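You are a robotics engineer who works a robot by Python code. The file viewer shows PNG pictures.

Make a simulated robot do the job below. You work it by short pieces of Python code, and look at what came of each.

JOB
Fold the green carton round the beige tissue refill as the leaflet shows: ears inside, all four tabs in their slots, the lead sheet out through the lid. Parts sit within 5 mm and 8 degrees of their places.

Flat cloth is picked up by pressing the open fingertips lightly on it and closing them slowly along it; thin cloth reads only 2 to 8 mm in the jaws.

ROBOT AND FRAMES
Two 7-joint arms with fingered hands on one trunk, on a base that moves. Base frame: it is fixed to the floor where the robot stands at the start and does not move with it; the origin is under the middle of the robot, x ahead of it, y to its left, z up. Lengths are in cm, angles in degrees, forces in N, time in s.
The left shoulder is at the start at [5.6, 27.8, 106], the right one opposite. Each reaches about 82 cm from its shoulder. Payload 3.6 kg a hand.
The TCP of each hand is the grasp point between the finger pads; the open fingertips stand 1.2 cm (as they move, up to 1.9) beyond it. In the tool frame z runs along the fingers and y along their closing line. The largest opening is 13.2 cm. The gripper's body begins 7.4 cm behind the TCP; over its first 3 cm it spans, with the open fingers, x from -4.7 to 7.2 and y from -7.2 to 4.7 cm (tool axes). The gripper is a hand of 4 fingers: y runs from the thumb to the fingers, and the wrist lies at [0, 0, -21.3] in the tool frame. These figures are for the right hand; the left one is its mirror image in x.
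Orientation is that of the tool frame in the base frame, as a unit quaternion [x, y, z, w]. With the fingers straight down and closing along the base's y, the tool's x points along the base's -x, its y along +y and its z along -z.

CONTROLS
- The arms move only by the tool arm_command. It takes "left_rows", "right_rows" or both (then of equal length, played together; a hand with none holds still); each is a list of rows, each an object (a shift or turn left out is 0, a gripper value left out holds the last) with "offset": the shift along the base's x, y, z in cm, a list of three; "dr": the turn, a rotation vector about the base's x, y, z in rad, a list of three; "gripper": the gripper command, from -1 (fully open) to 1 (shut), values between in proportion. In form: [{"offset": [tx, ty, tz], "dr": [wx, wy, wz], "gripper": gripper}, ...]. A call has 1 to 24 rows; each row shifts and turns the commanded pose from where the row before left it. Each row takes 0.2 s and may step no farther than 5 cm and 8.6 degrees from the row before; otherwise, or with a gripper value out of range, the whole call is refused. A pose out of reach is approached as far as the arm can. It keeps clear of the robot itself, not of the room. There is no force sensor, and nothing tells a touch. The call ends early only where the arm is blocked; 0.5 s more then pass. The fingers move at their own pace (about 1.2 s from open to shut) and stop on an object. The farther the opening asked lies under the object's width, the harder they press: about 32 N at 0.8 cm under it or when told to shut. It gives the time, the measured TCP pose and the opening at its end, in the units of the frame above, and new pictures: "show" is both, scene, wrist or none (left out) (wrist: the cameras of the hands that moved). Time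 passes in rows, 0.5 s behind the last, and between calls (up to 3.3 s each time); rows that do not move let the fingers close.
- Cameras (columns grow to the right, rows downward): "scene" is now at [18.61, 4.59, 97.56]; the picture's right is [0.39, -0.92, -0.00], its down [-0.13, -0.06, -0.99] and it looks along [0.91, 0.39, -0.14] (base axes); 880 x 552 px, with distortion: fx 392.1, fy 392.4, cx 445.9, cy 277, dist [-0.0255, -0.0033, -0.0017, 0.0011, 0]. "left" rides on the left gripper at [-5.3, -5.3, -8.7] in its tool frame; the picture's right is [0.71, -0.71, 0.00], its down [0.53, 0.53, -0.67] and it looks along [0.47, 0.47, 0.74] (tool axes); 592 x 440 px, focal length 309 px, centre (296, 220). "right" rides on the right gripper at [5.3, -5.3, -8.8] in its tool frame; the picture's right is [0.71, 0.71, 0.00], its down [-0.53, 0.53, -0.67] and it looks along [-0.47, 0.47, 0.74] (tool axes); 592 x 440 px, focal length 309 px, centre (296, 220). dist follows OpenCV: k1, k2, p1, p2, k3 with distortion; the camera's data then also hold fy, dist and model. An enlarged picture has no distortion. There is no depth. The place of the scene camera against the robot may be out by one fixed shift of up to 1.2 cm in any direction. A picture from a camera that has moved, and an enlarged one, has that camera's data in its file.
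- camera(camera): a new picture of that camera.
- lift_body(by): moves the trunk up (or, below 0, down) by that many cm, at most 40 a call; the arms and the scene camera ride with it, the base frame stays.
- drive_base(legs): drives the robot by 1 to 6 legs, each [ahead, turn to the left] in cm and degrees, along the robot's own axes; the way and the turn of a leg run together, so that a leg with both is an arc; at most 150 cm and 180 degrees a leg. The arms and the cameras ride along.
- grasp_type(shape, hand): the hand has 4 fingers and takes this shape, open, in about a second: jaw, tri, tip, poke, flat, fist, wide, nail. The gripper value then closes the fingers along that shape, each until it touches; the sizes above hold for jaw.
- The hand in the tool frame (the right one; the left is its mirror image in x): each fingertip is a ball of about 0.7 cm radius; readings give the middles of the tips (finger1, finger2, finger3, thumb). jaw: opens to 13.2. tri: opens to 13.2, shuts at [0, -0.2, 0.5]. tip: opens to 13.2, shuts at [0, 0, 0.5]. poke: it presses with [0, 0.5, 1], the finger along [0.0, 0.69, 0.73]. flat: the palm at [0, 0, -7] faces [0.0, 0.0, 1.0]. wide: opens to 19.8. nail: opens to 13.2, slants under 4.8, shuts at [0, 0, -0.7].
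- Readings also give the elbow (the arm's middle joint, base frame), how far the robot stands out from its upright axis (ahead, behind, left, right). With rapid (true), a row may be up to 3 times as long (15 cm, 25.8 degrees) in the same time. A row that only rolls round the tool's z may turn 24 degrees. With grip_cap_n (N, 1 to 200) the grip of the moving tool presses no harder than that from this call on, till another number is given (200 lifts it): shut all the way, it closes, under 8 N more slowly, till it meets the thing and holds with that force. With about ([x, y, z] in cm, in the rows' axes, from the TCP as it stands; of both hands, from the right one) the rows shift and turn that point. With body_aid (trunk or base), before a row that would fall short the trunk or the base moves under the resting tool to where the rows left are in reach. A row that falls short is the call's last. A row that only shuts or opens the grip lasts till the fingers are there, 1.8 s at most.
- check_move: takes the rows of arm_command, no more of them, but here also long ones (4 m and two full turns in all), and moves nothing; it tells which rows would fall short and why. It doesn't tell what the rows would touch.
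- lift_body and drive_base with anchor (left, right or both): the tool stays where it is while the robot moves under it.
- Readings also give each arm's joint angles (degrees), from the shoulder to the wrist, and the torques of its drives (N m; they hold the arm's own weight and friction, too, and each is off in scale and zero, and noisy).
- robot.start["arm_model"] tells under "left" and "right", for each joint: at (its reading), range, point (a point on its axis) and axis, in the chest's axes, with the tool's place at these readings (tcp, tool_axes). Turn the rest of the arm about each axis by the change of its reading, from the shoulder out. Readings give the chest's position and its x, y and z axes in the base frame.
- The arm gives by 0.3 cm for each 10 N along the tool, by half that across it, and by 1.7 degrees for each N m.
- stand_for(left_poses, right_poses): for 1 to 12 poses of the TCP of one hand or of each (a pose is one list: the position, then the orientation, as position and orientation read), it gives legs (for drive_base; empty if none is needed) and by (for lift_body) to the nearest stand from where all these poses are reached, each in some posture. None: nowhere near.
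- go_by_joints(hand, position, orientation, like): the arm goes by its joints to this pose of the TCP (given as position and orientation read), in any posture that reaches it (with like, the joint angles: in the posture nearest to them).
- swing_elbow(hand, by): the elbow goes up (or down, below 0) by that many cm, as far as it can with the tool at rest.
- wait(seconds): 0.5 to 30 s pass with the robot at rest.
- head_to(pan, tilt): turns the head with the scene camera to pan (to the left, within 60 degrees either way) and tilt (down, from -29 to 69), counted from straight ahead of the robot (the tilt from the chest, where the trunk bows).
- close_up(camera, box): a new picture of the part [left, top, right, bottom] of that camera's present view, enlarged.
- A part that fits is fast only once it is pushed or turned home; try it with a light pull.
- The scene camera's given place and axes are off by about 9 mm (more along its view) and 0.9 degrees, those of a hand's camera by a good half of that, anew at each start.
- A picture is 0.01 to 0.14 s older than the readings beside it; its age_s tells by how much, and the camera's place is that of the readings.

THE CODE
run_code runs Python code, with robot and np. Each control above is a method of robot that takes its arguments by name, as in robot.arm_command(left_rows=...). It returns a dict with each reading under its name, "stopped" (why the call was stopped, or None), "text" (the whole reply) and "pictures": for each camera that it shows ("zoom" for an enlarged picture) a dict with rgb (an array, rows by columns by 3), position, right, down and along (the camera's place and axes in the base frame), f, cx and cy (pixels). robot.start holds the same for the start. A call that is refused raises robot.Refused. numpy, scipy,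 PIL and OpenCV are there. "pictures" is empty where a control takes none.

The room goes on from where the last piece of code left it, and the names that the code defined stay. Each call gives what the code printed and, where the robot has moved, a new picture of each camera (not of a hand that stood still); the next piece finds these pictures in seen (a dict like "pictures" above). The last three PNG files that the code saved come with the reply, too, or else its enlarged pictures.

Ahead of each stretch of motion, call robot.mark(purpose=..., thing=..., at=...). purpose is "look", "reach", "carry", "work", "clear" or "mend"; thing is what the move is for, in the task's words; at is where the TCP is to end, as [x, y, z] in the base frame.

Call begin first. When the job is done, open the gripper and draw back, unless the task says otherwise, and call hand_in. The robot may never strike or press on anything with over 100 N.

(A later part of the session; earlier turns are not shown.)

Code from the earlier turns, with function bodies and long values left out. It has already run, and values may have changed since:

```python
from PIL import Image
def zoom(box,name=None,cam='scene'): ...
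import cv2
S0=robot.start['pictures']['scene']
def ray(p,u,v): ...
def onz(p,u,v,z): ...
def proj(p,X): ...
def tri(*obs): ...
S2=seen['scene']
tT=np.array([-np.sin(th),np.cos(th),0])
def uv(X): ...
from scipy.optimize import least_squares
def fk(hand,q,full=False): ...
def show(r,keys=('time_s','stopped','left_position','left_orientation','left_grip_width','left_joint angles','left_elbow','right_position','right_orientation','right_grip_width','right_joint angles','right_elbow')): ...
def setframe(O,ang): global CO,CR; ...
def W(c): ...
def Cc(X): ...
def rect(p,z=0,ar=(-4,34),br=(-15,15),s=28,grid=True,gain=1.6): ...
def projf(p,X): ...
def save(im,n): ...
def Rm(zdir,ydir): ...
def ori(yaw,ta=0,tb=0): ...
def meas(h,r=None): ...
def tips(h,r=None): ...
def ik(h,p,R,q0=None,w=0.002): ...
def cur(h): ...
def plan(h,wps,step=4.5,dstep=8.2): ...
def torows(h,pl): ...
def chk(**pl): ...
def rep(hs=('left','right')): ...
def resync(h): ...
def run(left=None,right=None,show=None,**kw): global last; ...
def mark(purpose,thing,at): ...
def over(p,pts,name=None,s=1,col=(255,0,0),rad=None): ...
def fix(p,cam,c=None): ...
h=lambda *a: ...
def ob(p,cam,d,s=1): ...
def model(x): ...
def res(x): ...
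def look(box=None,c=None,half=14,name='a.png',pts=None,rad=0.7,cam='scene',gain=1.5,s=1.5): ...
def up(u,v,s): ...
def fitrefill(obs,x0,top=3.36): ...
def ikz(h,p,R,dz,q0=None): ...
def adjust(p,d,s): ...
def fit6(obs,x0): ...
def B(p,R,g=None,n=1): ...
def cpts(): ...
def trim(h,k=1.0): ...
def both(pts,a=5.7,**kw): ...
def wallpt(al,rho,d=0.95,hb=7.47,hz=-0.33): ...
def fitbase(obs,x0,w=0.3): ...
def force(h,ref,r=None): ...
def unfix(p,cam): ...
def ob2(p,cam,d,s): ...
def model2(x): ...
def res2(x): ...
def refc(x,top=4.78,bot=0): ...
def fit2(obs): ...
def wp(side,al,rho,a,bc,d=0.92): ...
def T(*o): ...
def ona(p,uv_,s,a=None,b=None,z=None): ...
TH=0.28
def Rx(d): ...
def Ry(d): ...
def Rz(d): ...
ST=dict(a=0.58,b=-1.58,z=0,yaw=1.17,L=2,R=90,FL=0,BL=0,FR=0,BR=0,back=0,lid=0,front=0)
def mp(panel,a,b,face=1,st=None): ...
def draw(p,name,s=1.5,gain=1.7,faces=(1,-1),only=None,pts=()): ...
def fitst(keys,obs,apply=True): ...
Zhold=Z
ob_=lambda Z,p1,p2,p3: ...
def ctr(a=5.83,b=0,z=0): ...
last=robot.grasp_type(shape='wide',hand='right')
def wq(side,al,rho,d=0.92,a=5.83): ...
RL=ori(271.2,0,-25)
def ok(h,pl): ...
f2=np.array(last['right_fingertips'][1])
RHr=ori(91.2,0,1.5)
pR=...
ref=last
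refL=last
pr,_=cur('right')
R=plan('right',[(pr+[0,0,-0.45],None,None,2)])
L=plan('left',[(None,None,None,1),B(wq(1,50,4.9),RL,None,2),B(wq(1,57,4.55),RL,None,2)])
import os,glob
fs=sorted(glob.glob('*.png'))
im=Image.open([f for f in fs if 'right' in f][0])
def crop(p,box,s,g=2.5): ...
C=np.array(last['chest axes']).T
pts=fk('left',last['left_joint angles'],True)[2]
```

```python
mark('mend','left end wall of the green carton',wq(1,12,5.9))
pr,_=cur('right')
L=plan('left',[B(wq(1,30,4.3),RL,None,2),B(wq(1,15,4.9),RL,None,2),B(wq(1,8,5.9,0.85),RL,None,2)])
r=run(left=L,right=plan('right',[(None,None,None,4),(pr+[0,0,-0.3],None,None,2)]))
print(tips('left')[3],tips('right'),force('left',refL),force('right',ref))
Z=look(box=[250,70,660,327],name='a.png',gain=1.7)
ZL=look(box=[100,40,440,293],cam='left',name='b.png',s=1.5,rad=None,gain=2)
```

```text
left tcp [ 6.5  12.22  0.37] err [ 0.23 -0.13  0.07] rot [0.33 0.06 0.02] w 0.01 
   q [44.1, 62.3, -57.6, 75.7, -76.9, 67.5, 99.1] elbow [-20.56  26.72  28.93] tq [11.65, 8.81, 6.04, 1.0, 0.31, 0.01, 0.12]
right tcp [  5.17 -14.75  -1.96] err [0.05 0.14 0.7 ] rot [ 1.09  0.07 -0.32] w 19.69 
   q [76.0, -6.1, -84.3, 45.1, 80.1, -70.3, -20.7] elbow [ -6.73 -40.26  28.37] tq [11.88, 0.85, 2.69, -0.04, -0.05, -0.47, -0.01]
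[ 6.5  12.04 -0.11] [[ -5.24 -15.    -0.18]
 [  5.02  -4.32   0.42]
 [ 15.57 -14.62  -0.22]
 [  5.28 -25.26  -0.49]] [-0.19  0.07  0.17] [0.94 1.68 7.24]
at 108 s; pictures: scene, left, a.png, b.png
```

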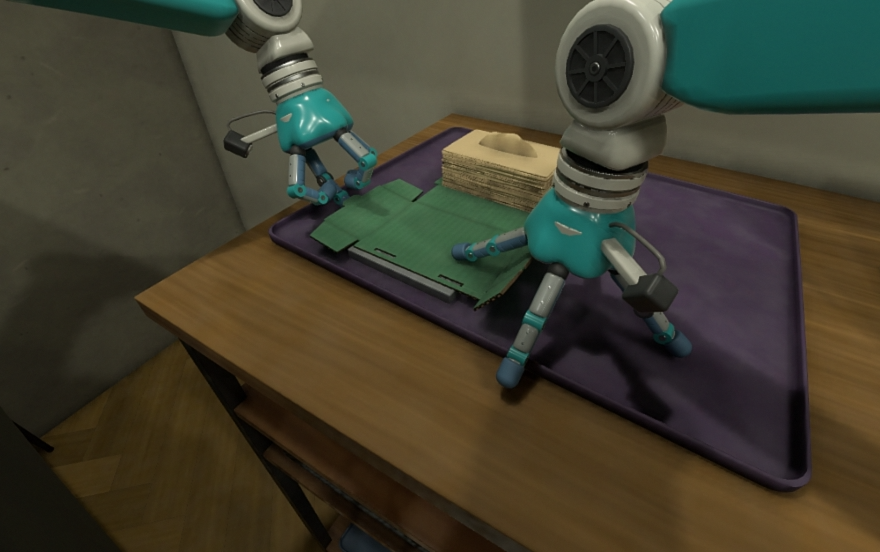

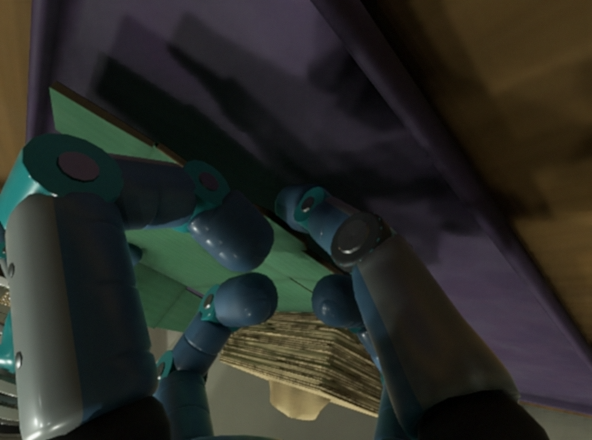

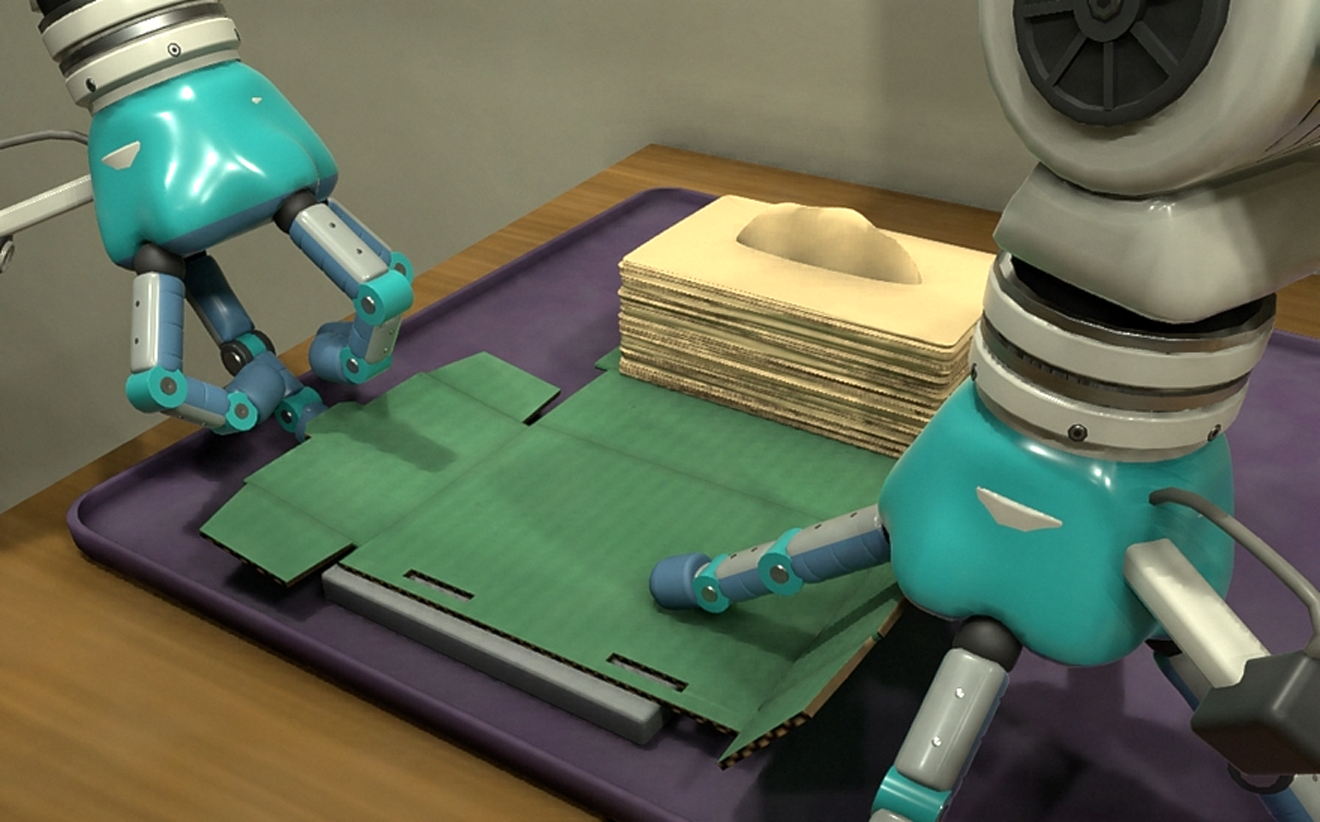

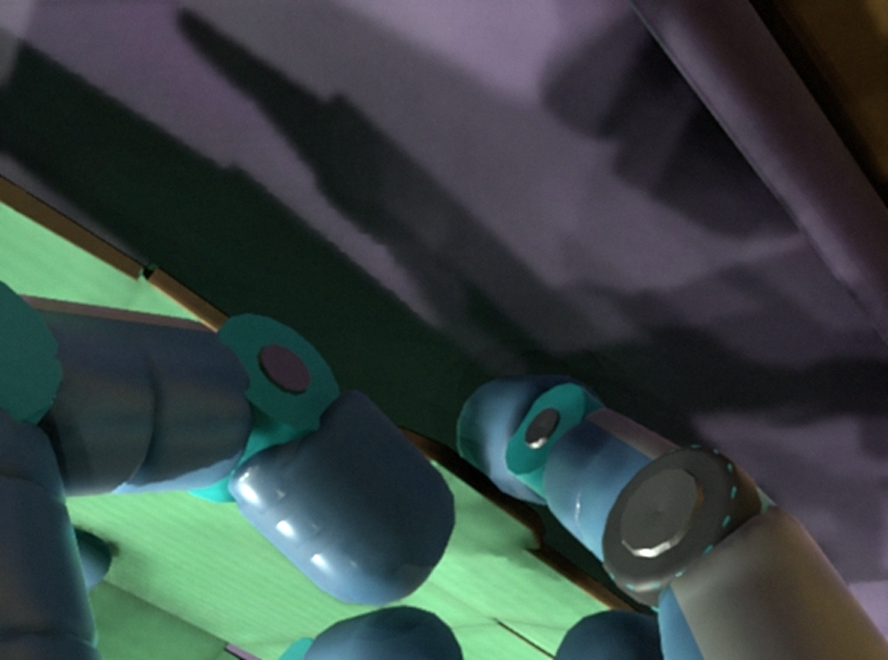

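```python
resync('right'); pr,Rr=cur('right')
mark('mend','green carton (hold it nearer its middle)',pR+[0,3.5,0])
r=run(right=plan('right',[(pr+[0,0,1.8],RHr,None,2)]))
last=robot.drive_base(legs=[[0,2.0]],anchor='both'); print(last['stopped'],last['robot x, y, heading']); rep()
for b in(1.0,0.5,0,-0.5,-1,-1.5,-2):
    pR=ctr(4.1,b,0.75)-RHr@f2
    plR=plan('right',[(pR+[0,0,1.2],RHr,None,1),(pR+[0,0,-0.8],RHr,None,2)])
    o=ok('right',plR); print(b,o)
    if o=='OK': break
Z=look(box=[250,70,680,340],name='a.png',gain=1.7); draw(Z,'a.png',gain=1.7,faces=(1,))
```

```text
right tcp [  5.1  -14.9   -0.45] err [-0.07 -0.15 -0.29] rot [-0.78 -0.06  0.29] w 19.68 
   q [77.8, -5.7, -83.7, 46.5, 80.5, -73.4, -20.0] elbow [ -6.58 -40.43  29.4 ] tq [13.88, 1.65, 3.59, -0.16, 0.09, -0.17, -0.03]
None [41.81, 30.87, -21.7]
left tcp [ 6.41 12.39  0.23] err [ 0.14  0.04 -0.07] rot [-0.24 -0.06  0.13] w 0.01 
   q [46.1, 59.4, -58.0, 72.6, -77.1, 68.8, 97.6] elbow [-20.93  25.63  28.3 ] tq [13.13, 8.21, 5.69, 0.44, 0.34, -0.09, 0.09]
right tcp [  5.2  -14.91  -0.38] err [ 0.02 -0.16 -0.22] rot [-1.25 -0.06  0.4 ] w 19.68 
   q [77.4, -3.3, -83.7, 49.4, 80.0, -73.8, -17.6] elbow [ -5.23 -40.7   29.7 ] tq [13.58, 2.15, 3.84, -0.16, 0.13, -0.06, -0.07]
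1.0 right hand would fall short: row 1, 2, 3 (row 1: the arm would meet the robot's body; short by 2.7 cm and 0.0 degrees; the last pose is in reach with 
0.5 right hand would fall short: row 1, 2, 3 (row 1: the arm would meet the robot's body; short by 2.3 cm and 0.0 degrees; the last pose is in reach with 
0 right hand would fall short: row 1, 2, 3 (row 1: the arm would meet the robot's body; short by 1.7 cm and 0.0 degrees; the last pose is in reach with 
-0.5 right hand would fall short: row 1, 2, 3 (row 1: the arm would meet the robot's body; short by 1.2 cm and 0.0 degrees; the last pose is in reach with 
-1 right hand would fall short: row 1, 2, 3 (row 1: the arm would meet the robot's body; short by 0.7 cm and 0.0 degrees; the last pose is in reach with 
-1.5 right hand would fall short: row 2, 3 (row 2: the arm would meet the robot's body; short by 0.9 cm and 0.0 degrees; the last pose is in reach with the
-2 right hand would fall short: row 3 (row 3: the arm would meet the robot's body; short by 0.9 cm and 0.0 degrees; the last pose is in reach with the tr
at 111 s; pictures: scene, right, a.png
```

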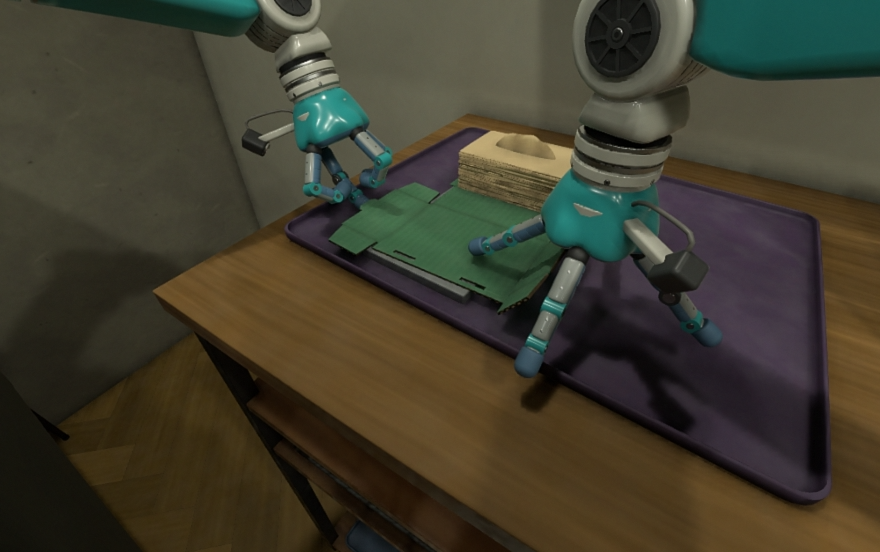

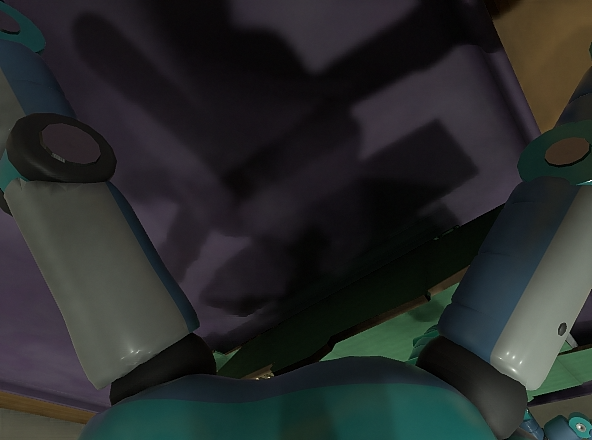

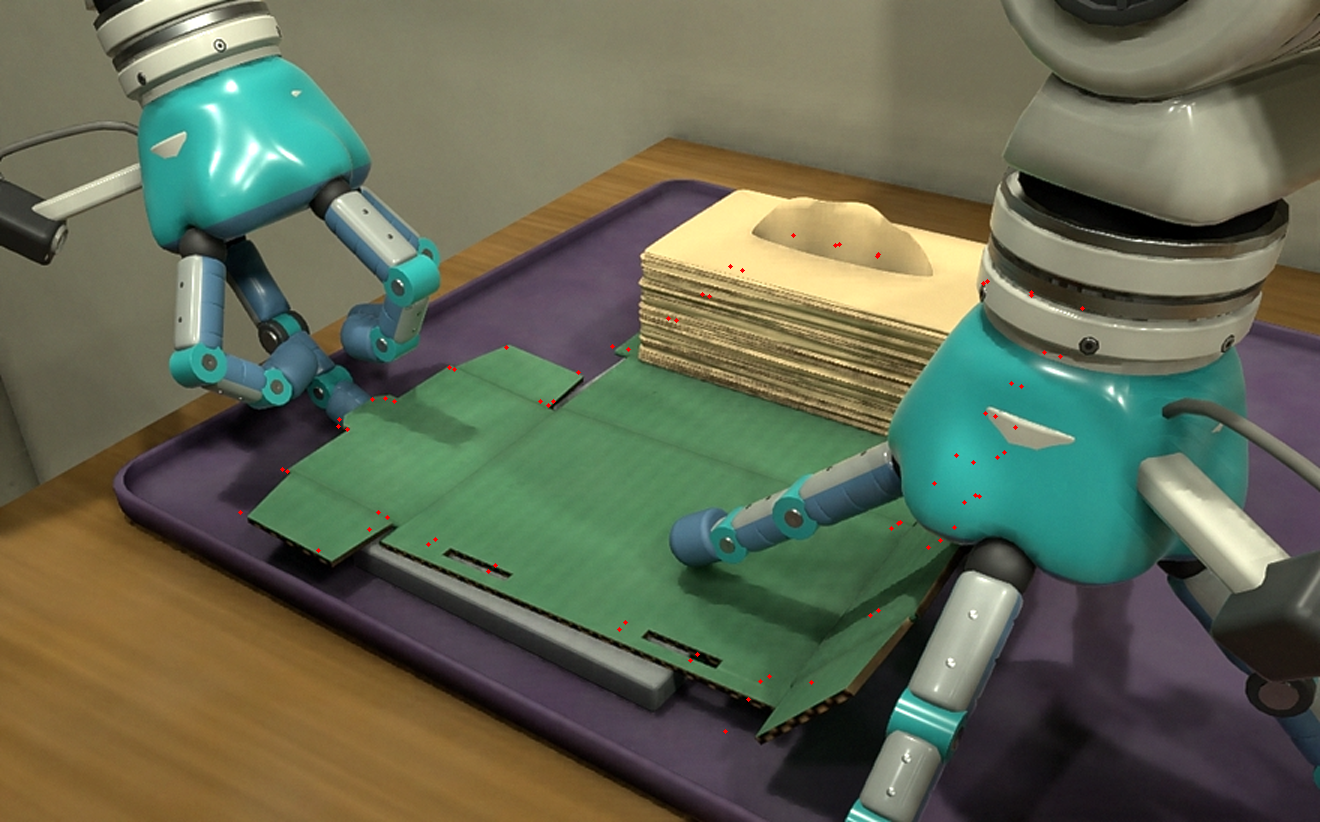

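```python
resync('right'); resync('left')
fitst(['a','b','yaw','L','R'],[(Z,('base',0,7.6,1),(380,541),1.5),(Z,('base',0,-7.6,1),(774,706),1.5),(Z,('lid',16.46,8.32,1),(614,353),1.5),(Z,('FL',-1.9,12.06,1),(247,516),1.5),(Z,('BL',13.6,12.06,1),(503,346),1.5),(Z,('BL',13.6,8.19,1),(582,376),1.5),(Z,('FR',-1.9,-12.06,1),(846,689),1.5),(Z,('FR',-1.9,-8.19,1),(757,736),1.5)])
print('pad corner',ona(Z,(655,711),1.5,z=-1.4), 'before',ona(fix(unfix(Zhold,'scene'),'scene'),(582,669),1.5,z=-1.4))
print(last['chest position'],last['chest axes'],uv(np.array([*last['robot x, y, heading'][:2],0])),tips('right'),tips('left')[3])
for tb in(1.5,0):
  for a in(4.8,6.5,8.5):
    Rr=ori(91,0,tb)
    for b in np.arange(-2,-5,-0.4):
        p=np.array([a,b,0.75])-Rr@f2
        if ok('right',plan('right',[(p+[0,0,1.2],Rr),(p+[0,0,-0.9],Rr)]))=='OK': print(tb,a,b); break
```

```text
res [ 0.2 -0.   0.6 -0.6 -0.6 -1.8 -0.5  0.7  2.1 -0.6 -1.1  0.3  0.5 -0.5
 -1.1  1.4]
{'a': 0.69, 'b': -2.33, 'yaw': 3.02, 'L': 5.78, 'R': 53.31}
pad corner [ 0.03 -6.42 -1.4 ] before [ 0.08 -6.4  -1.4 ]
[42.43, 30.72, 125.55] [[0.929, -0.3701, -0.0068], [0.3701, 0.929, 0.0], [0.0063, -0.0025, 1.0]] [25.72 45.16  0.  ] [[ -5.22 -15.22   1.39]
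 [  4.97  -4.72   1.31]
 [ 15.59 -14.57   1.37]
 [  5.44 -25.34   1.52]] [ 6.41 12.2  -0.24]
1.5 4.8 -3.5999999999999996
1.5 6.5 -4.3999999999999995
0 4.8 -3.9999999999999996
0 6.5 -4.799999999999999
at 111 s; pictures: scene
```

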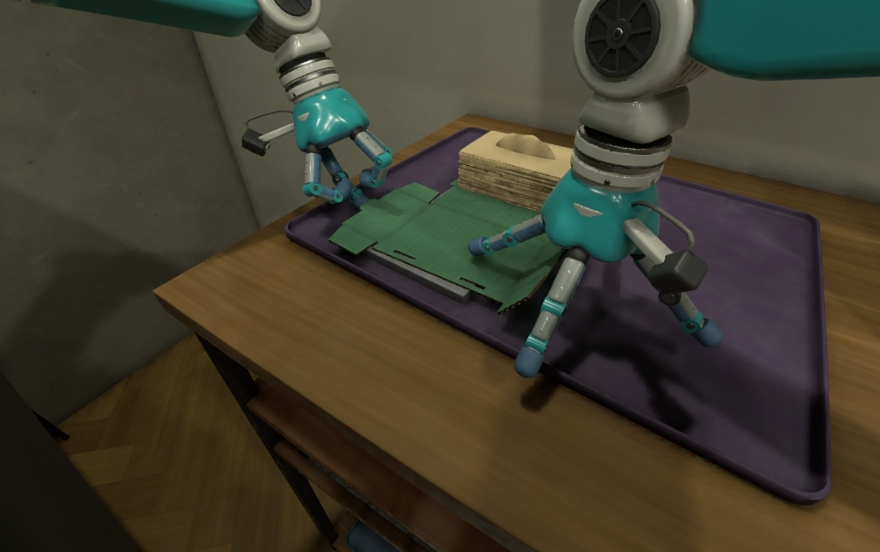

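```python
RHr=ori(91,0,1.5); f2=np.array([0.05,10.39,-1.74])
P=lambda a,b,z:np.array([a,b,z])-RHr@f2
pl_,_=cur('left')
R=plan('right',[(P(4.8,-5.2,1.2),RHr,None,1),(P(4.8,-5.2,0.3),RHr,None,2),(P(4.8,-3.65,0.3),RHr,None,4)])
L=plan('left',[(None,None,None,3),(pl_+[0,1.3,0],None,None,4)])
mark('work','green carton (hold it down)',P(4.8,-3.65,0))
r=run(left=L,right=R); print(tips('right'),force('right',ref))
Z=look(box=[250,70,680,340],name='a.png',gain=1.7); draw(Z,'a.png',gain=1.7,faces=(1,))
ZR=look(box=[200,200,592,440],cam='right',name='b.png',s=1.5,rad=None,gain=3)
```

```text
left tcp [ 6.34 13.71  0.26] err [-0.07  0.02  0.03] rot [-0.  0.  0.] w 0.01 
   q [45.8, 59.7, -57.7, 70.6, -76.3, 69.5, 95.1] elbow [-21.22  25.91  28.49] tq [11.9, 9.44, 5.52, 0.83, 0.36, 0.02, 0.12]
right tcp [  5.11 -13.89  -1.64] err [0.08 0.1  0.07] rot [ 0.31 -0.14  0.01] w 19.68 
   q [75.8, -5.5, -83.5, 45.8, 79.1, -71.6, -18.8] elbow [ -6.22 -40.13  28.41] tq [12.73, 0.75, 3.21, -0.09, 0.05, -0.16, -0.07]
[[ -5.31 -14.14   0.11]
 [  4.98  -3.46   0.57]
 [ 15.51 -13.71   0.13]
 [  5.24 -24.38  -0.03]] [0.67 0.44 5.96]
at 113 s; pictures: scene, right, left, a.png, b.png
```

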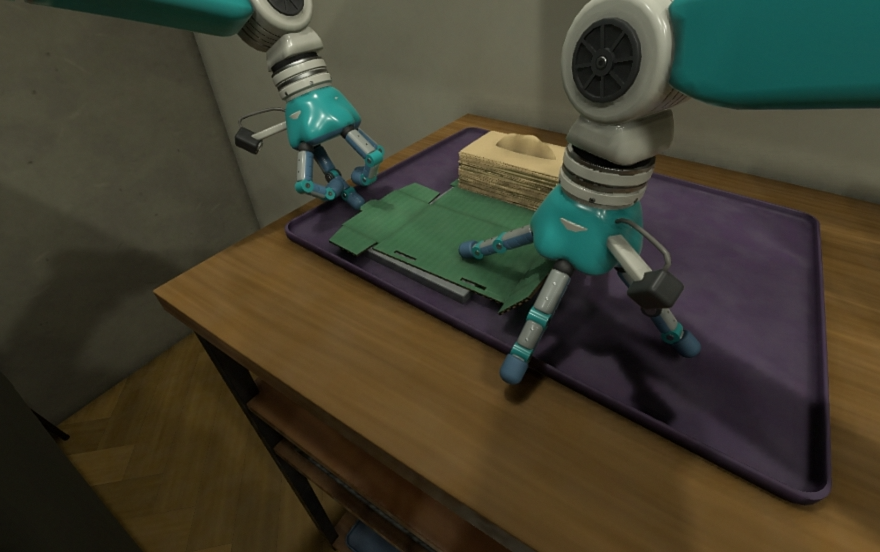

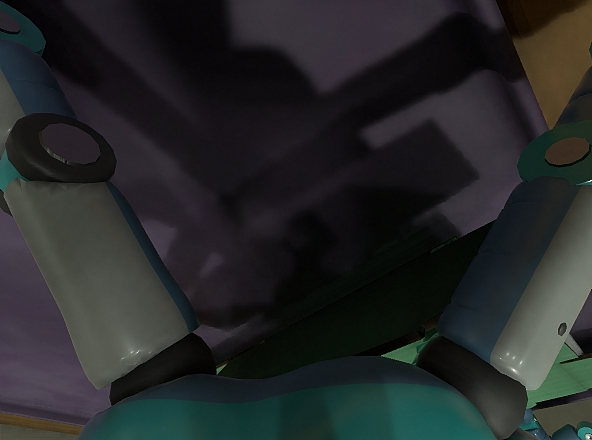

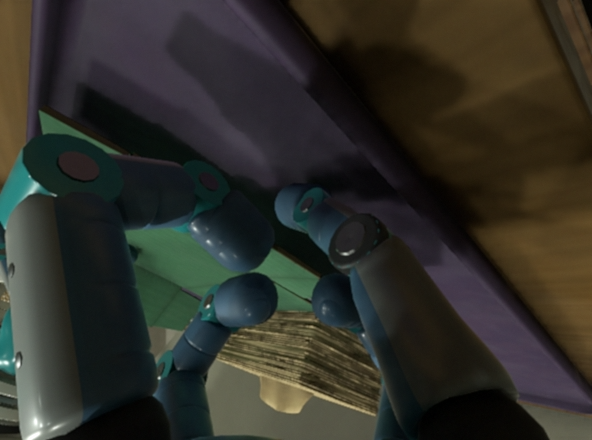

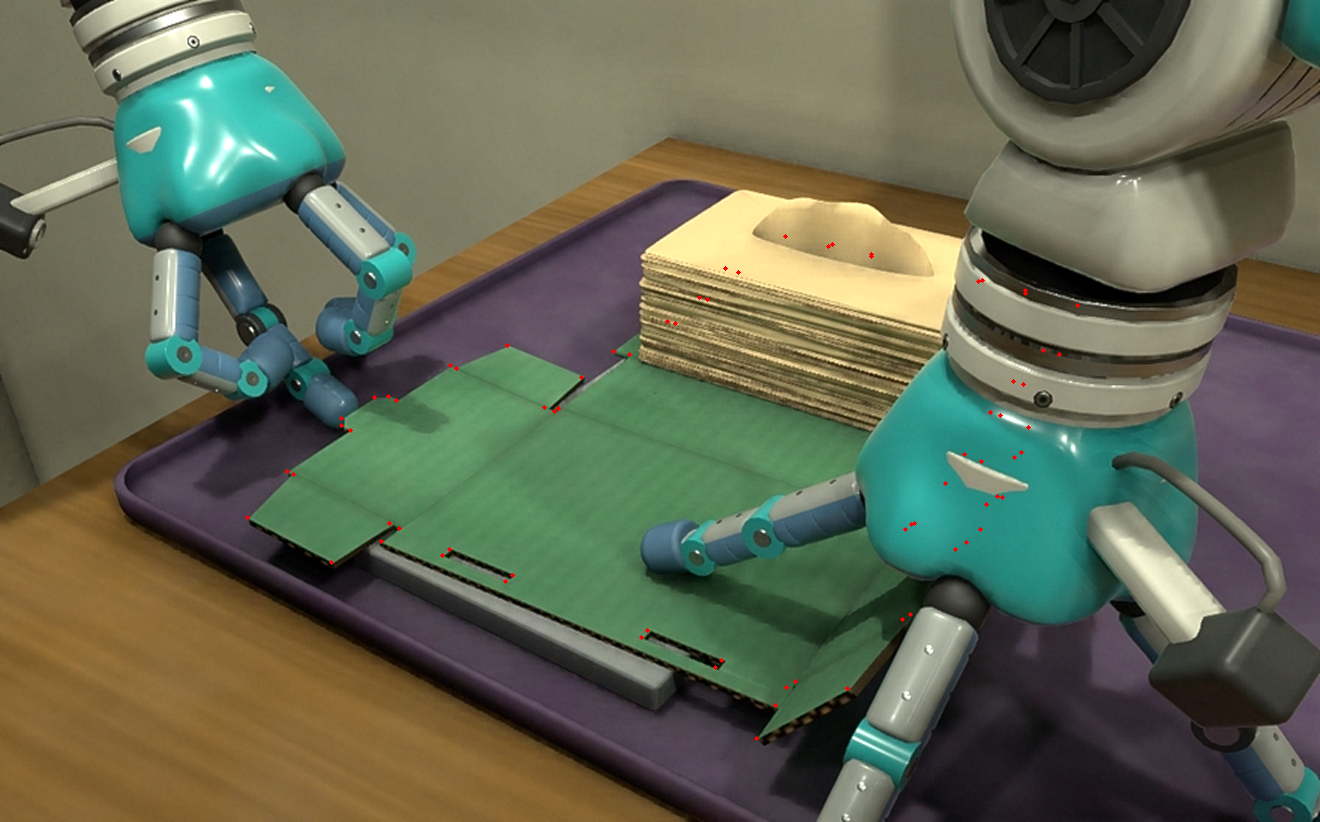

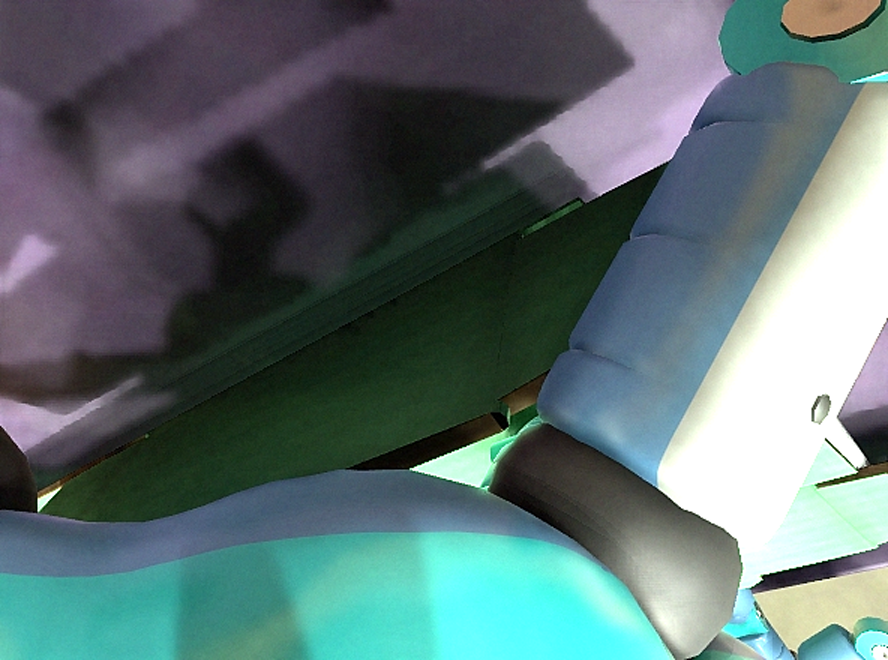

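```python
R=plan('right',[(P(4.8,-3.65,-0.3),RHr,None,2)]); print(ok('right',R))
L=plan('left',[B(wq(1,0,7.0,0.45),RL,None,2),B(wq(1,4,6.4,0.8),RL,None,1)])
r=run(left=L,right=R); print(tips('right'),force('right',ref))
mark('work','left end wall of the green carton',wq(1,130,4.5))
r=run(left=plan('left',[B(wq(1,*v),RL,None,n) for v,n in[((10,6.15,0.82),1),((18,5.9,0.86),1),((27,5.65,0.9),1),((36,5.4,0.9),1),((46,5.15,0.9),1),((56,4.95,0.9),1)]]))
print(tips('left')[3],force('left',refL),force('right',ref))
Z=look(box=[250,70,680,340],name='a.png',gain=1.7)
ZL=look(box=[100,40,440,293],cam='left',name='b.png',s=1.5,rad=None,gain=2)
```

```text
OK
left tcp [ 5.67 12.2  -0.01] err [-0.1  -0.01  0.02] rot [-0.16  0.08  0.1 ] w 0.01 
   q [45.2, 60.2, -58.1, 74.6, -77.4, 67.9, 98.3] elbow [-21.56  25.91  28.53] tq [12.53, 9.23, 5.84, 1.46, 0.37, 0.09, 0.18]
right tcp [  5.14 -13.95  -2.12] err [0.11 0.04 0.19] rot [ 1.36 -0.11  0.13] w 19.69 
   q [75.2, -5.2, -83.3, 45.9, 78.9, -70.5, -19.1] elbow [ -5.92 -39.98  28.22] tq [10.86, 1.14, 2.18, 0.39, -0.08, -0.3, -0.03]
[[ -5.28 -14.25  -0.37]
 [  4.99  -3.55   0.28]
 [ 15.53 -13.78  -0.35]
 [  5.29 -24.46  -0.7 ]] [0.7  0.77 9.75]
left tcp [5.85 9.42 3.83] err [-0.08  0.13 -0.09] rot [-0.28  0.08  0.21] w 0.01 
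   q [48.0, 62.4, -57.9, 82.5, -78.0, 69.0, 106.5] elbow [-21.37  26.58  30.42] tq [12.47, 7.26, 6.13, 1.21, 0.76, -0.12, 0.05]
[5.85 9.23 3.36] [-0.32  2.17 -0.32] [0.55 1.14 9.8 ]
at 116 s; pictures: scene, right, left, a.png, b.png
```

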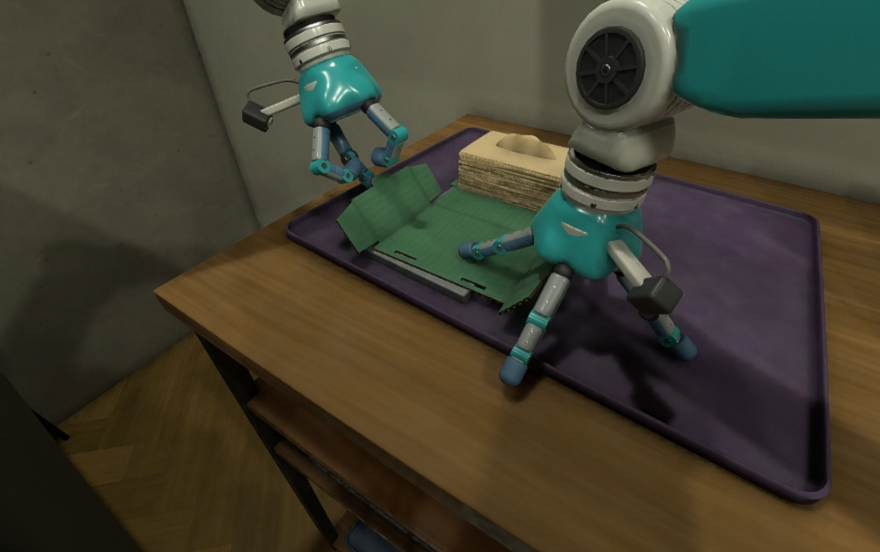

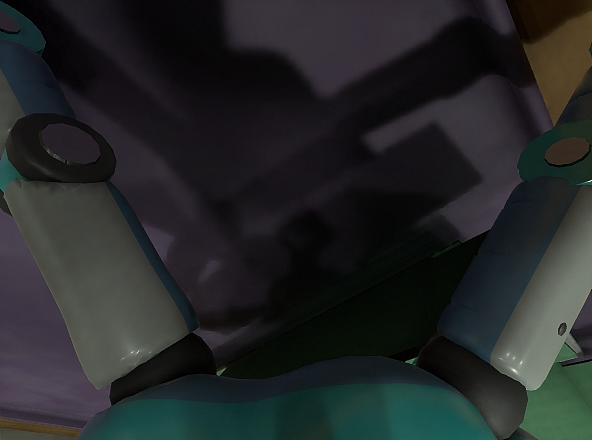

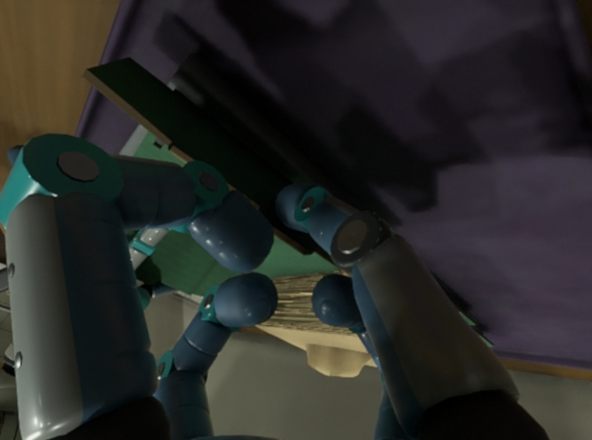

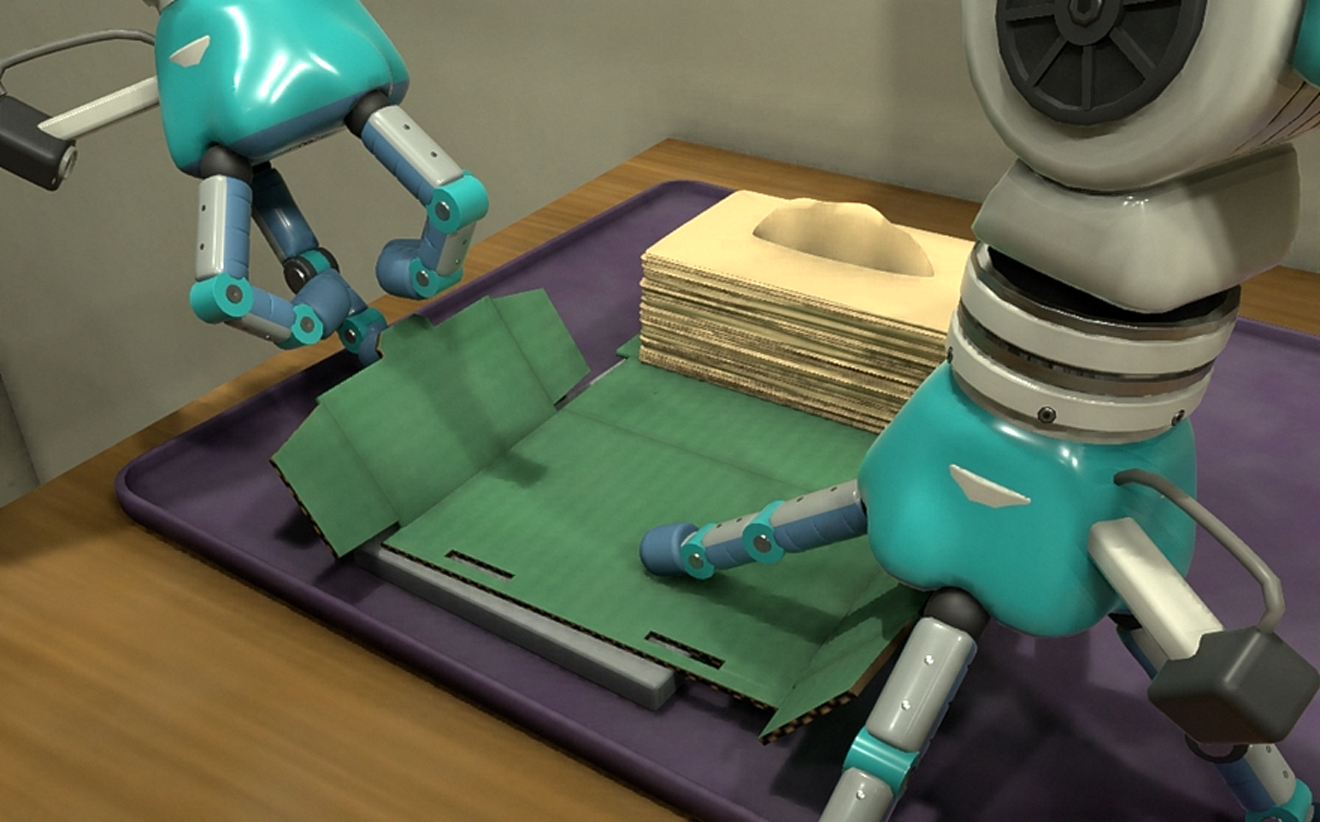

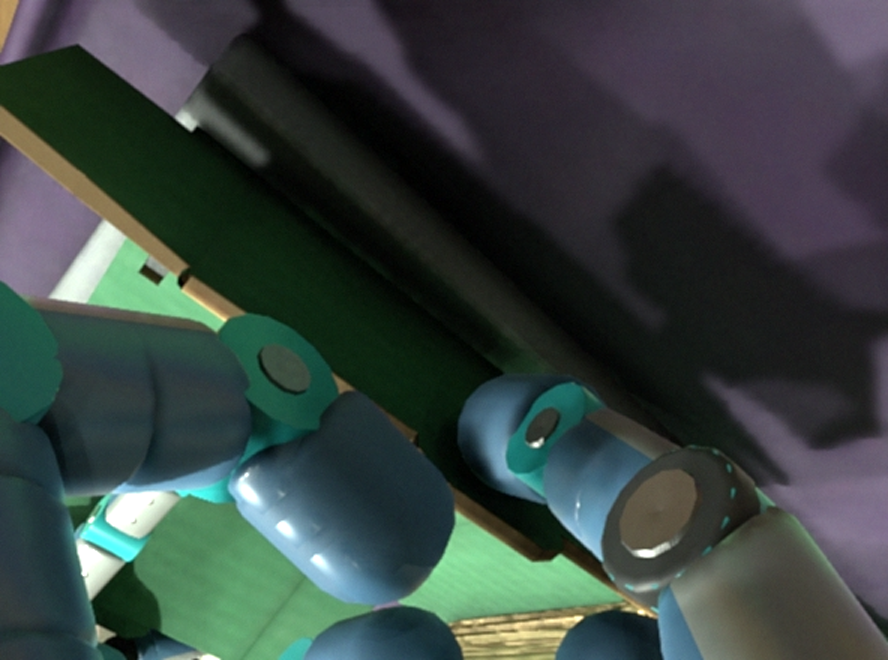

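```python
def rho(al): return float(np.interp(al,[50,70,85,100,120,140],[5.05,4.8,4.65,4.5,4.3,4.1]))
def arcL(als,n=1): return plan('left',[B(wq(1,al,rho(al),0.9),RL,None,n) for al in als])
r=run(left=arcL([68,80,92,102,112,120])); print(tips('left')[3],force('left',refL))
box=[320,150,520,275]
Zp=look(box=box,name='a.png',gain=1.9)
r=run(left=arcL([110,98,86,76,68])); print(tips('left')[3],force('left',refL))
Z=look(box=box,name='b.png',gain=1.9)
ZL=look(box=[30,0,440,305],cam='left',name='c.png',s=1.5,rad=None,gain=2.2)
```

```text
left tcp [6.   4.47 4.6 ] err [-0.18  0.06  0.1 ] rot [-0.28  0.08  0.21] w 0.01 
   q [50.4, 59.5, -59.4, 87.6, -81.3, 67.6, 115.4] elbow [-19.6   25.36  30.14] tq [12.36, 7.13, 6.25, 1.69, 0.51, -0.14, 0.16]
[6.   4.28 4.13] [-0.43  1.89  0.28]
left tcp [5.89 8.4  4.53] err [-0.08 -0.02  0.07] rot [-0.25 -0.01  0.35] w 0.01 
   q [48.7, 62.3, -58.0, 84.0, -78.3, 69.1, 108.5] elbow [-21.26  26.26  30.23] tq [12.45, 7.73, 5.75, 0.82, 0.3, -0.03, 0.11]
[5.89 8.21 4.06] [-0.51  0.47  0.78]
at 119 s; pictures: scene, left, a.png, b.png, c.png
```

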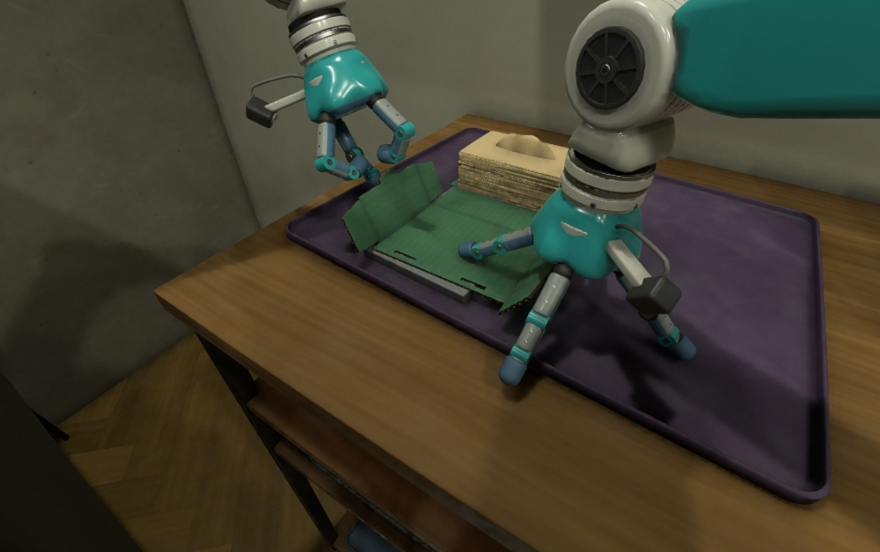

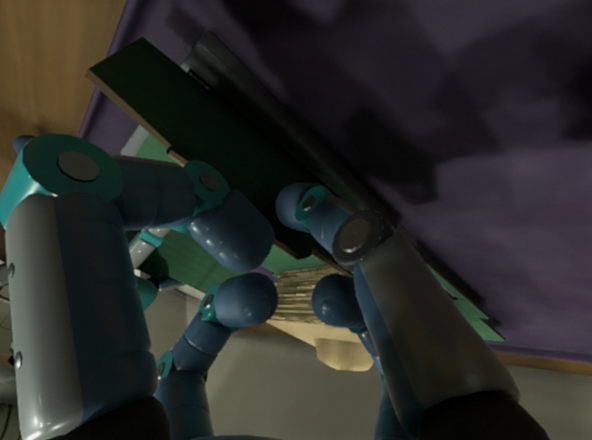

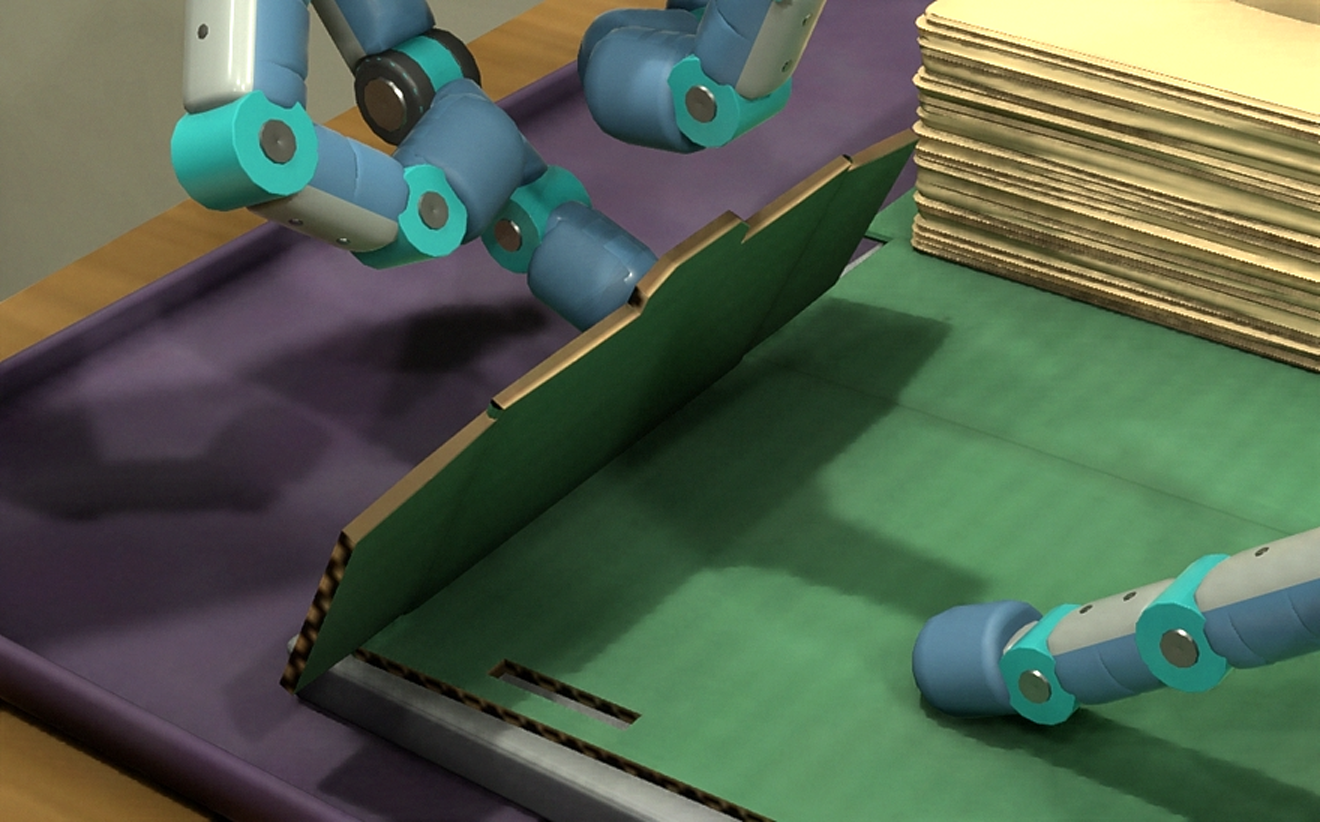

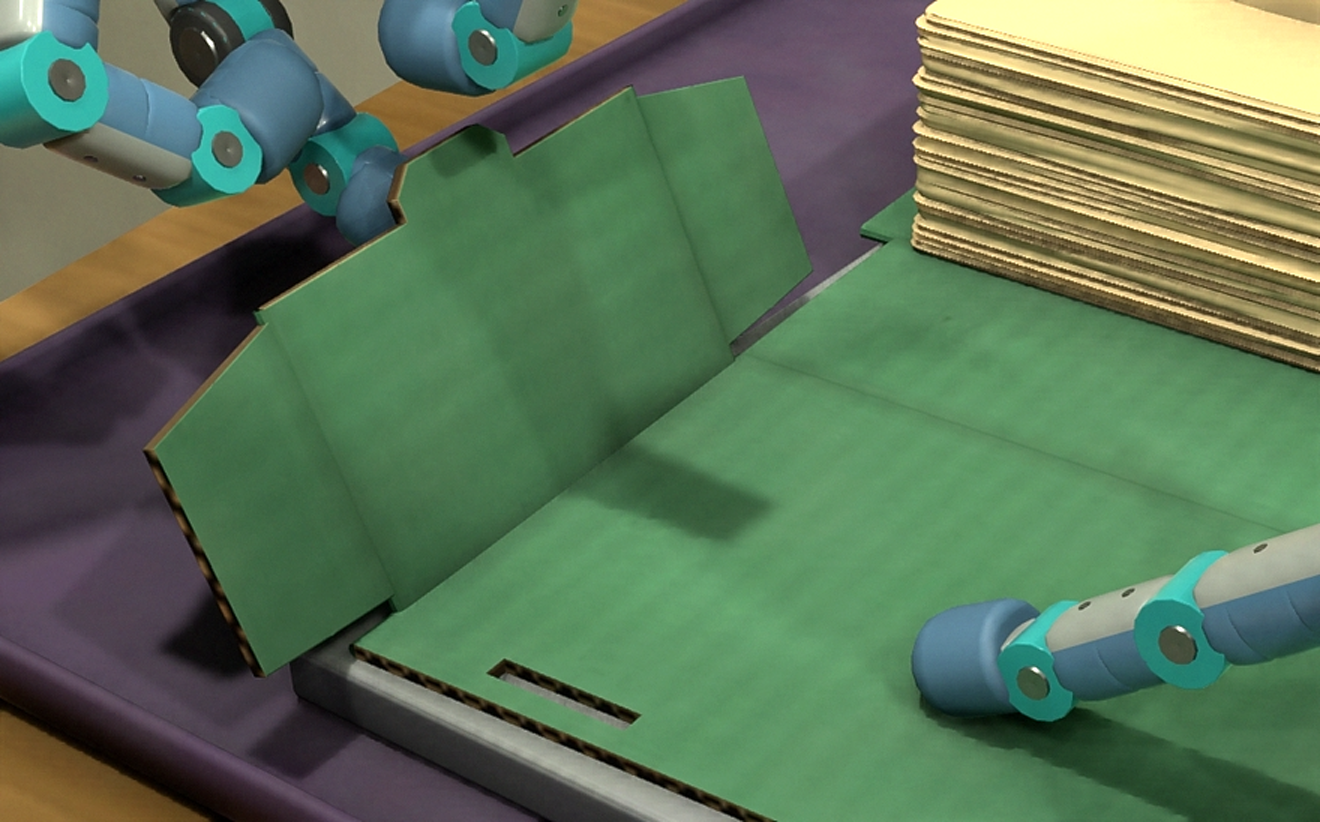

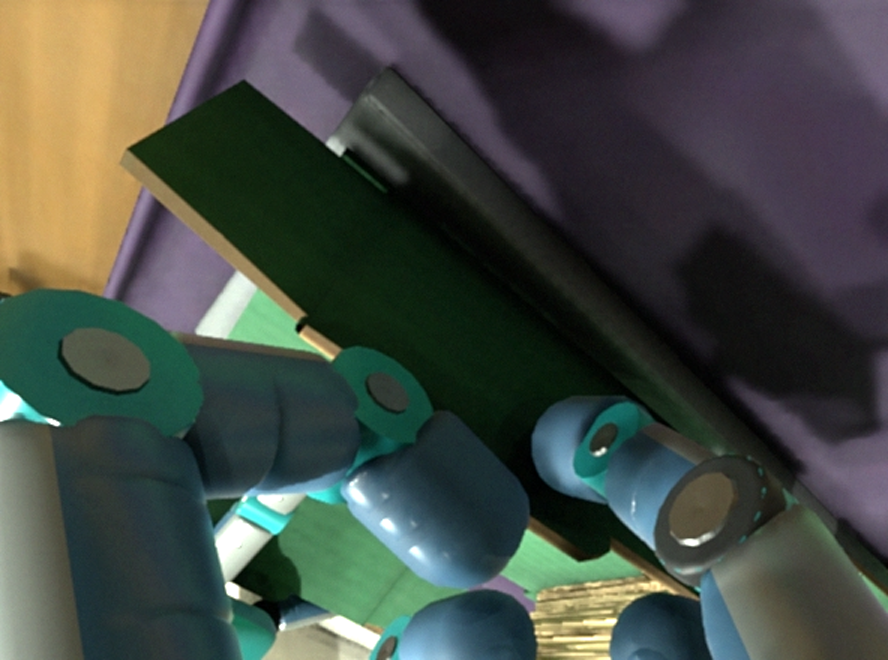

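```python
def wallP(side,al,a,s,face,hb,hz,st=None):
    st=st or ST; t=np.radians(al); y=s+7.6-hb; zz=-TH/2+face*TH/2-hz
    P=np.array([a,side*(hb+y*np.cos(t)-zz*np.sin(t)),hz+y*np.sin(t)+zz*np.cos(t)])
    return np.array([st['a'],st['b'],0])+Rz(st['yaw'])@P
# observations: (picture index, point key, face, uv)
WO=[(0,'et',1,(354,548)),(0,'et',-1,(342,530)),(0,'eb',1,(297,696)),(0,'eb',-1,(280,683)),(0,'wf',1,(503,411)),(0,'wf',-1,(492,400)),(0,'wb',1,(851,164)),(0,'tb',1,(741,243)),
    (1,'et',1,(155,455)),(1,'et',-1,(143,450)),(1,'eb',1,(263,678)),(1,'wf',1,(260,311)),(1,'wb',1,(632,87)),(1,'rt',1,(743,76)),(1,'rb',1,(812,272)),(1,'tb',1,(513,157)),(1,'tf',1,(404,222))]
BO=[((0,7.6),(354,646)),((0.9,5.3),(506,659)),((0.9,2.65),(642,716)),((0.52,5.3),(487,673)),((16.46,8.32),(860,231))]
def res3(x,pics):
    st=dict(ST,a=x[2],b=x[3],yaw=x[4]); hb,hz,H,s1,s2,af,ab,ea,eb2,tf,tb=x[5:]
    K=dict(et=(ea,s2),eb=(ea,s1),wf=(af,H),wb=(ab,H),rt=(eb2,s2),rb=(eb2,s1),tf=(tf,H),tb=(tb,H))
    e=[projf(pics[i],W(wallP(1,x[i],*K[k],f,hb,hz,st)))[0]-up(*v,1.5) for i,k,f,v in WO]
    e+=[projf(pics[1],W(mp('base',*P,1,st)))[0]-up(*v,1.5) for P,v in BO]
    return np.r_[np.concatenate(e),(x[5:]-x3[5:])/np.array([.3,.3]+[.1]*9),(x[4]-3.02)/0.2]
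x3=np.array([120,70,0.69,-2.33,3.02,7.6,-0.14,5.3,0.59,4.46,0.96,10.69,-1.9,13.6,4.45,7.2])
s=least_squares(res3,x3,args=([Zp,Z],)); print(s.x,s.fun.round(1))
```

```text
[117.14  66.7    0.67  -2.45   3.04   7.53  -0.14   5.37   0.59   4.43
   0.98  10.61  -1.95  13.6    4.39   7.22] [ 1.6 -2.  -0.1  1.4 -2.1  0.2  0.3  0.9  0.3  0.4 -1.8 -0.5  0.9  0.1
  0.2 -0.1 -0.5 -2.1 -0.2  2.2  1.3 -0.5  1.1 -0.5 -0.9 -0.8  0.   1.1
 -0.4 -1.4 -0.2  0.3  0.7  0.7  0.7 -1.7 -1.4  1.8 -1.2  0.8  1.4  0.6
  0.3 -1.9 -0.2  0.   0.7  0.  -0.3  0.2 -0.8 -0.5  0.  -0.6  0.2  0.1]
at 119 s; pictures: none, as the robot has not moved
```

```python
xw=s.x.copy()
ST.update(a=float(xw[2]),b=float(xw[3]),yaw=float(xw[4]))
hb,hz,H,s1,s2,af,ab,ea,eb2,tf,tb_=xw[5:]
KW=dict(et=(ea,s2),eb=(ea,s1),wf=(af,H),wb=(ab,H),rt=(eb2,s2),rb=(eb2,s1),tf=(tf,H),tb=(tb_,H))
def wallfit(p,side,obs,base,sc=1.5,a0=90):
    def f(x):
        st=dict(ST,a=x[1],b=x[2],yaw=x[3])
        e=[projf(p,W(wallP(side,x[0],*KW[k],fc,hb,hz,st)))[0]-up(*v,sc) for k,fc,v in obs]+[projf(p,W(mp('base',*P,1,st)))[0]-up(*v,sc) for P,v in base]
        return np.r_[np.concatenate(e),(x[3]-ST['yaw'])/0.3]
    s=least_squares(f,[a0,ST['a'],ST['b'],ST['yaw']]); print('angle,a,b,yaw',s.x,'res',s.fun.round(1)); return s.x
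r=run(left=arcL([60,52])); print(tips('left')[3],force('left',refL))
Z=look(box=box,name='b.png',gain=1.9)
```

```text
left tcp [5.91 9.51 3.75] err [0.03 0.06 0.02] rot [-0.25 -0.03  0.24] w 0.01 
   q [47.9, 62.4, -57.9, 82.4, -77.9, 68.9, 106.3] elbow [-21.2   26.53  30.03] tq [11.71, 8.74, 5.97, 0.97, 0.34, -0.06, 0.1]
[5.85 9.27 3.19] [-0.47  0.35  0.34]
at 120 s; pictures: scene, left, b.png
```

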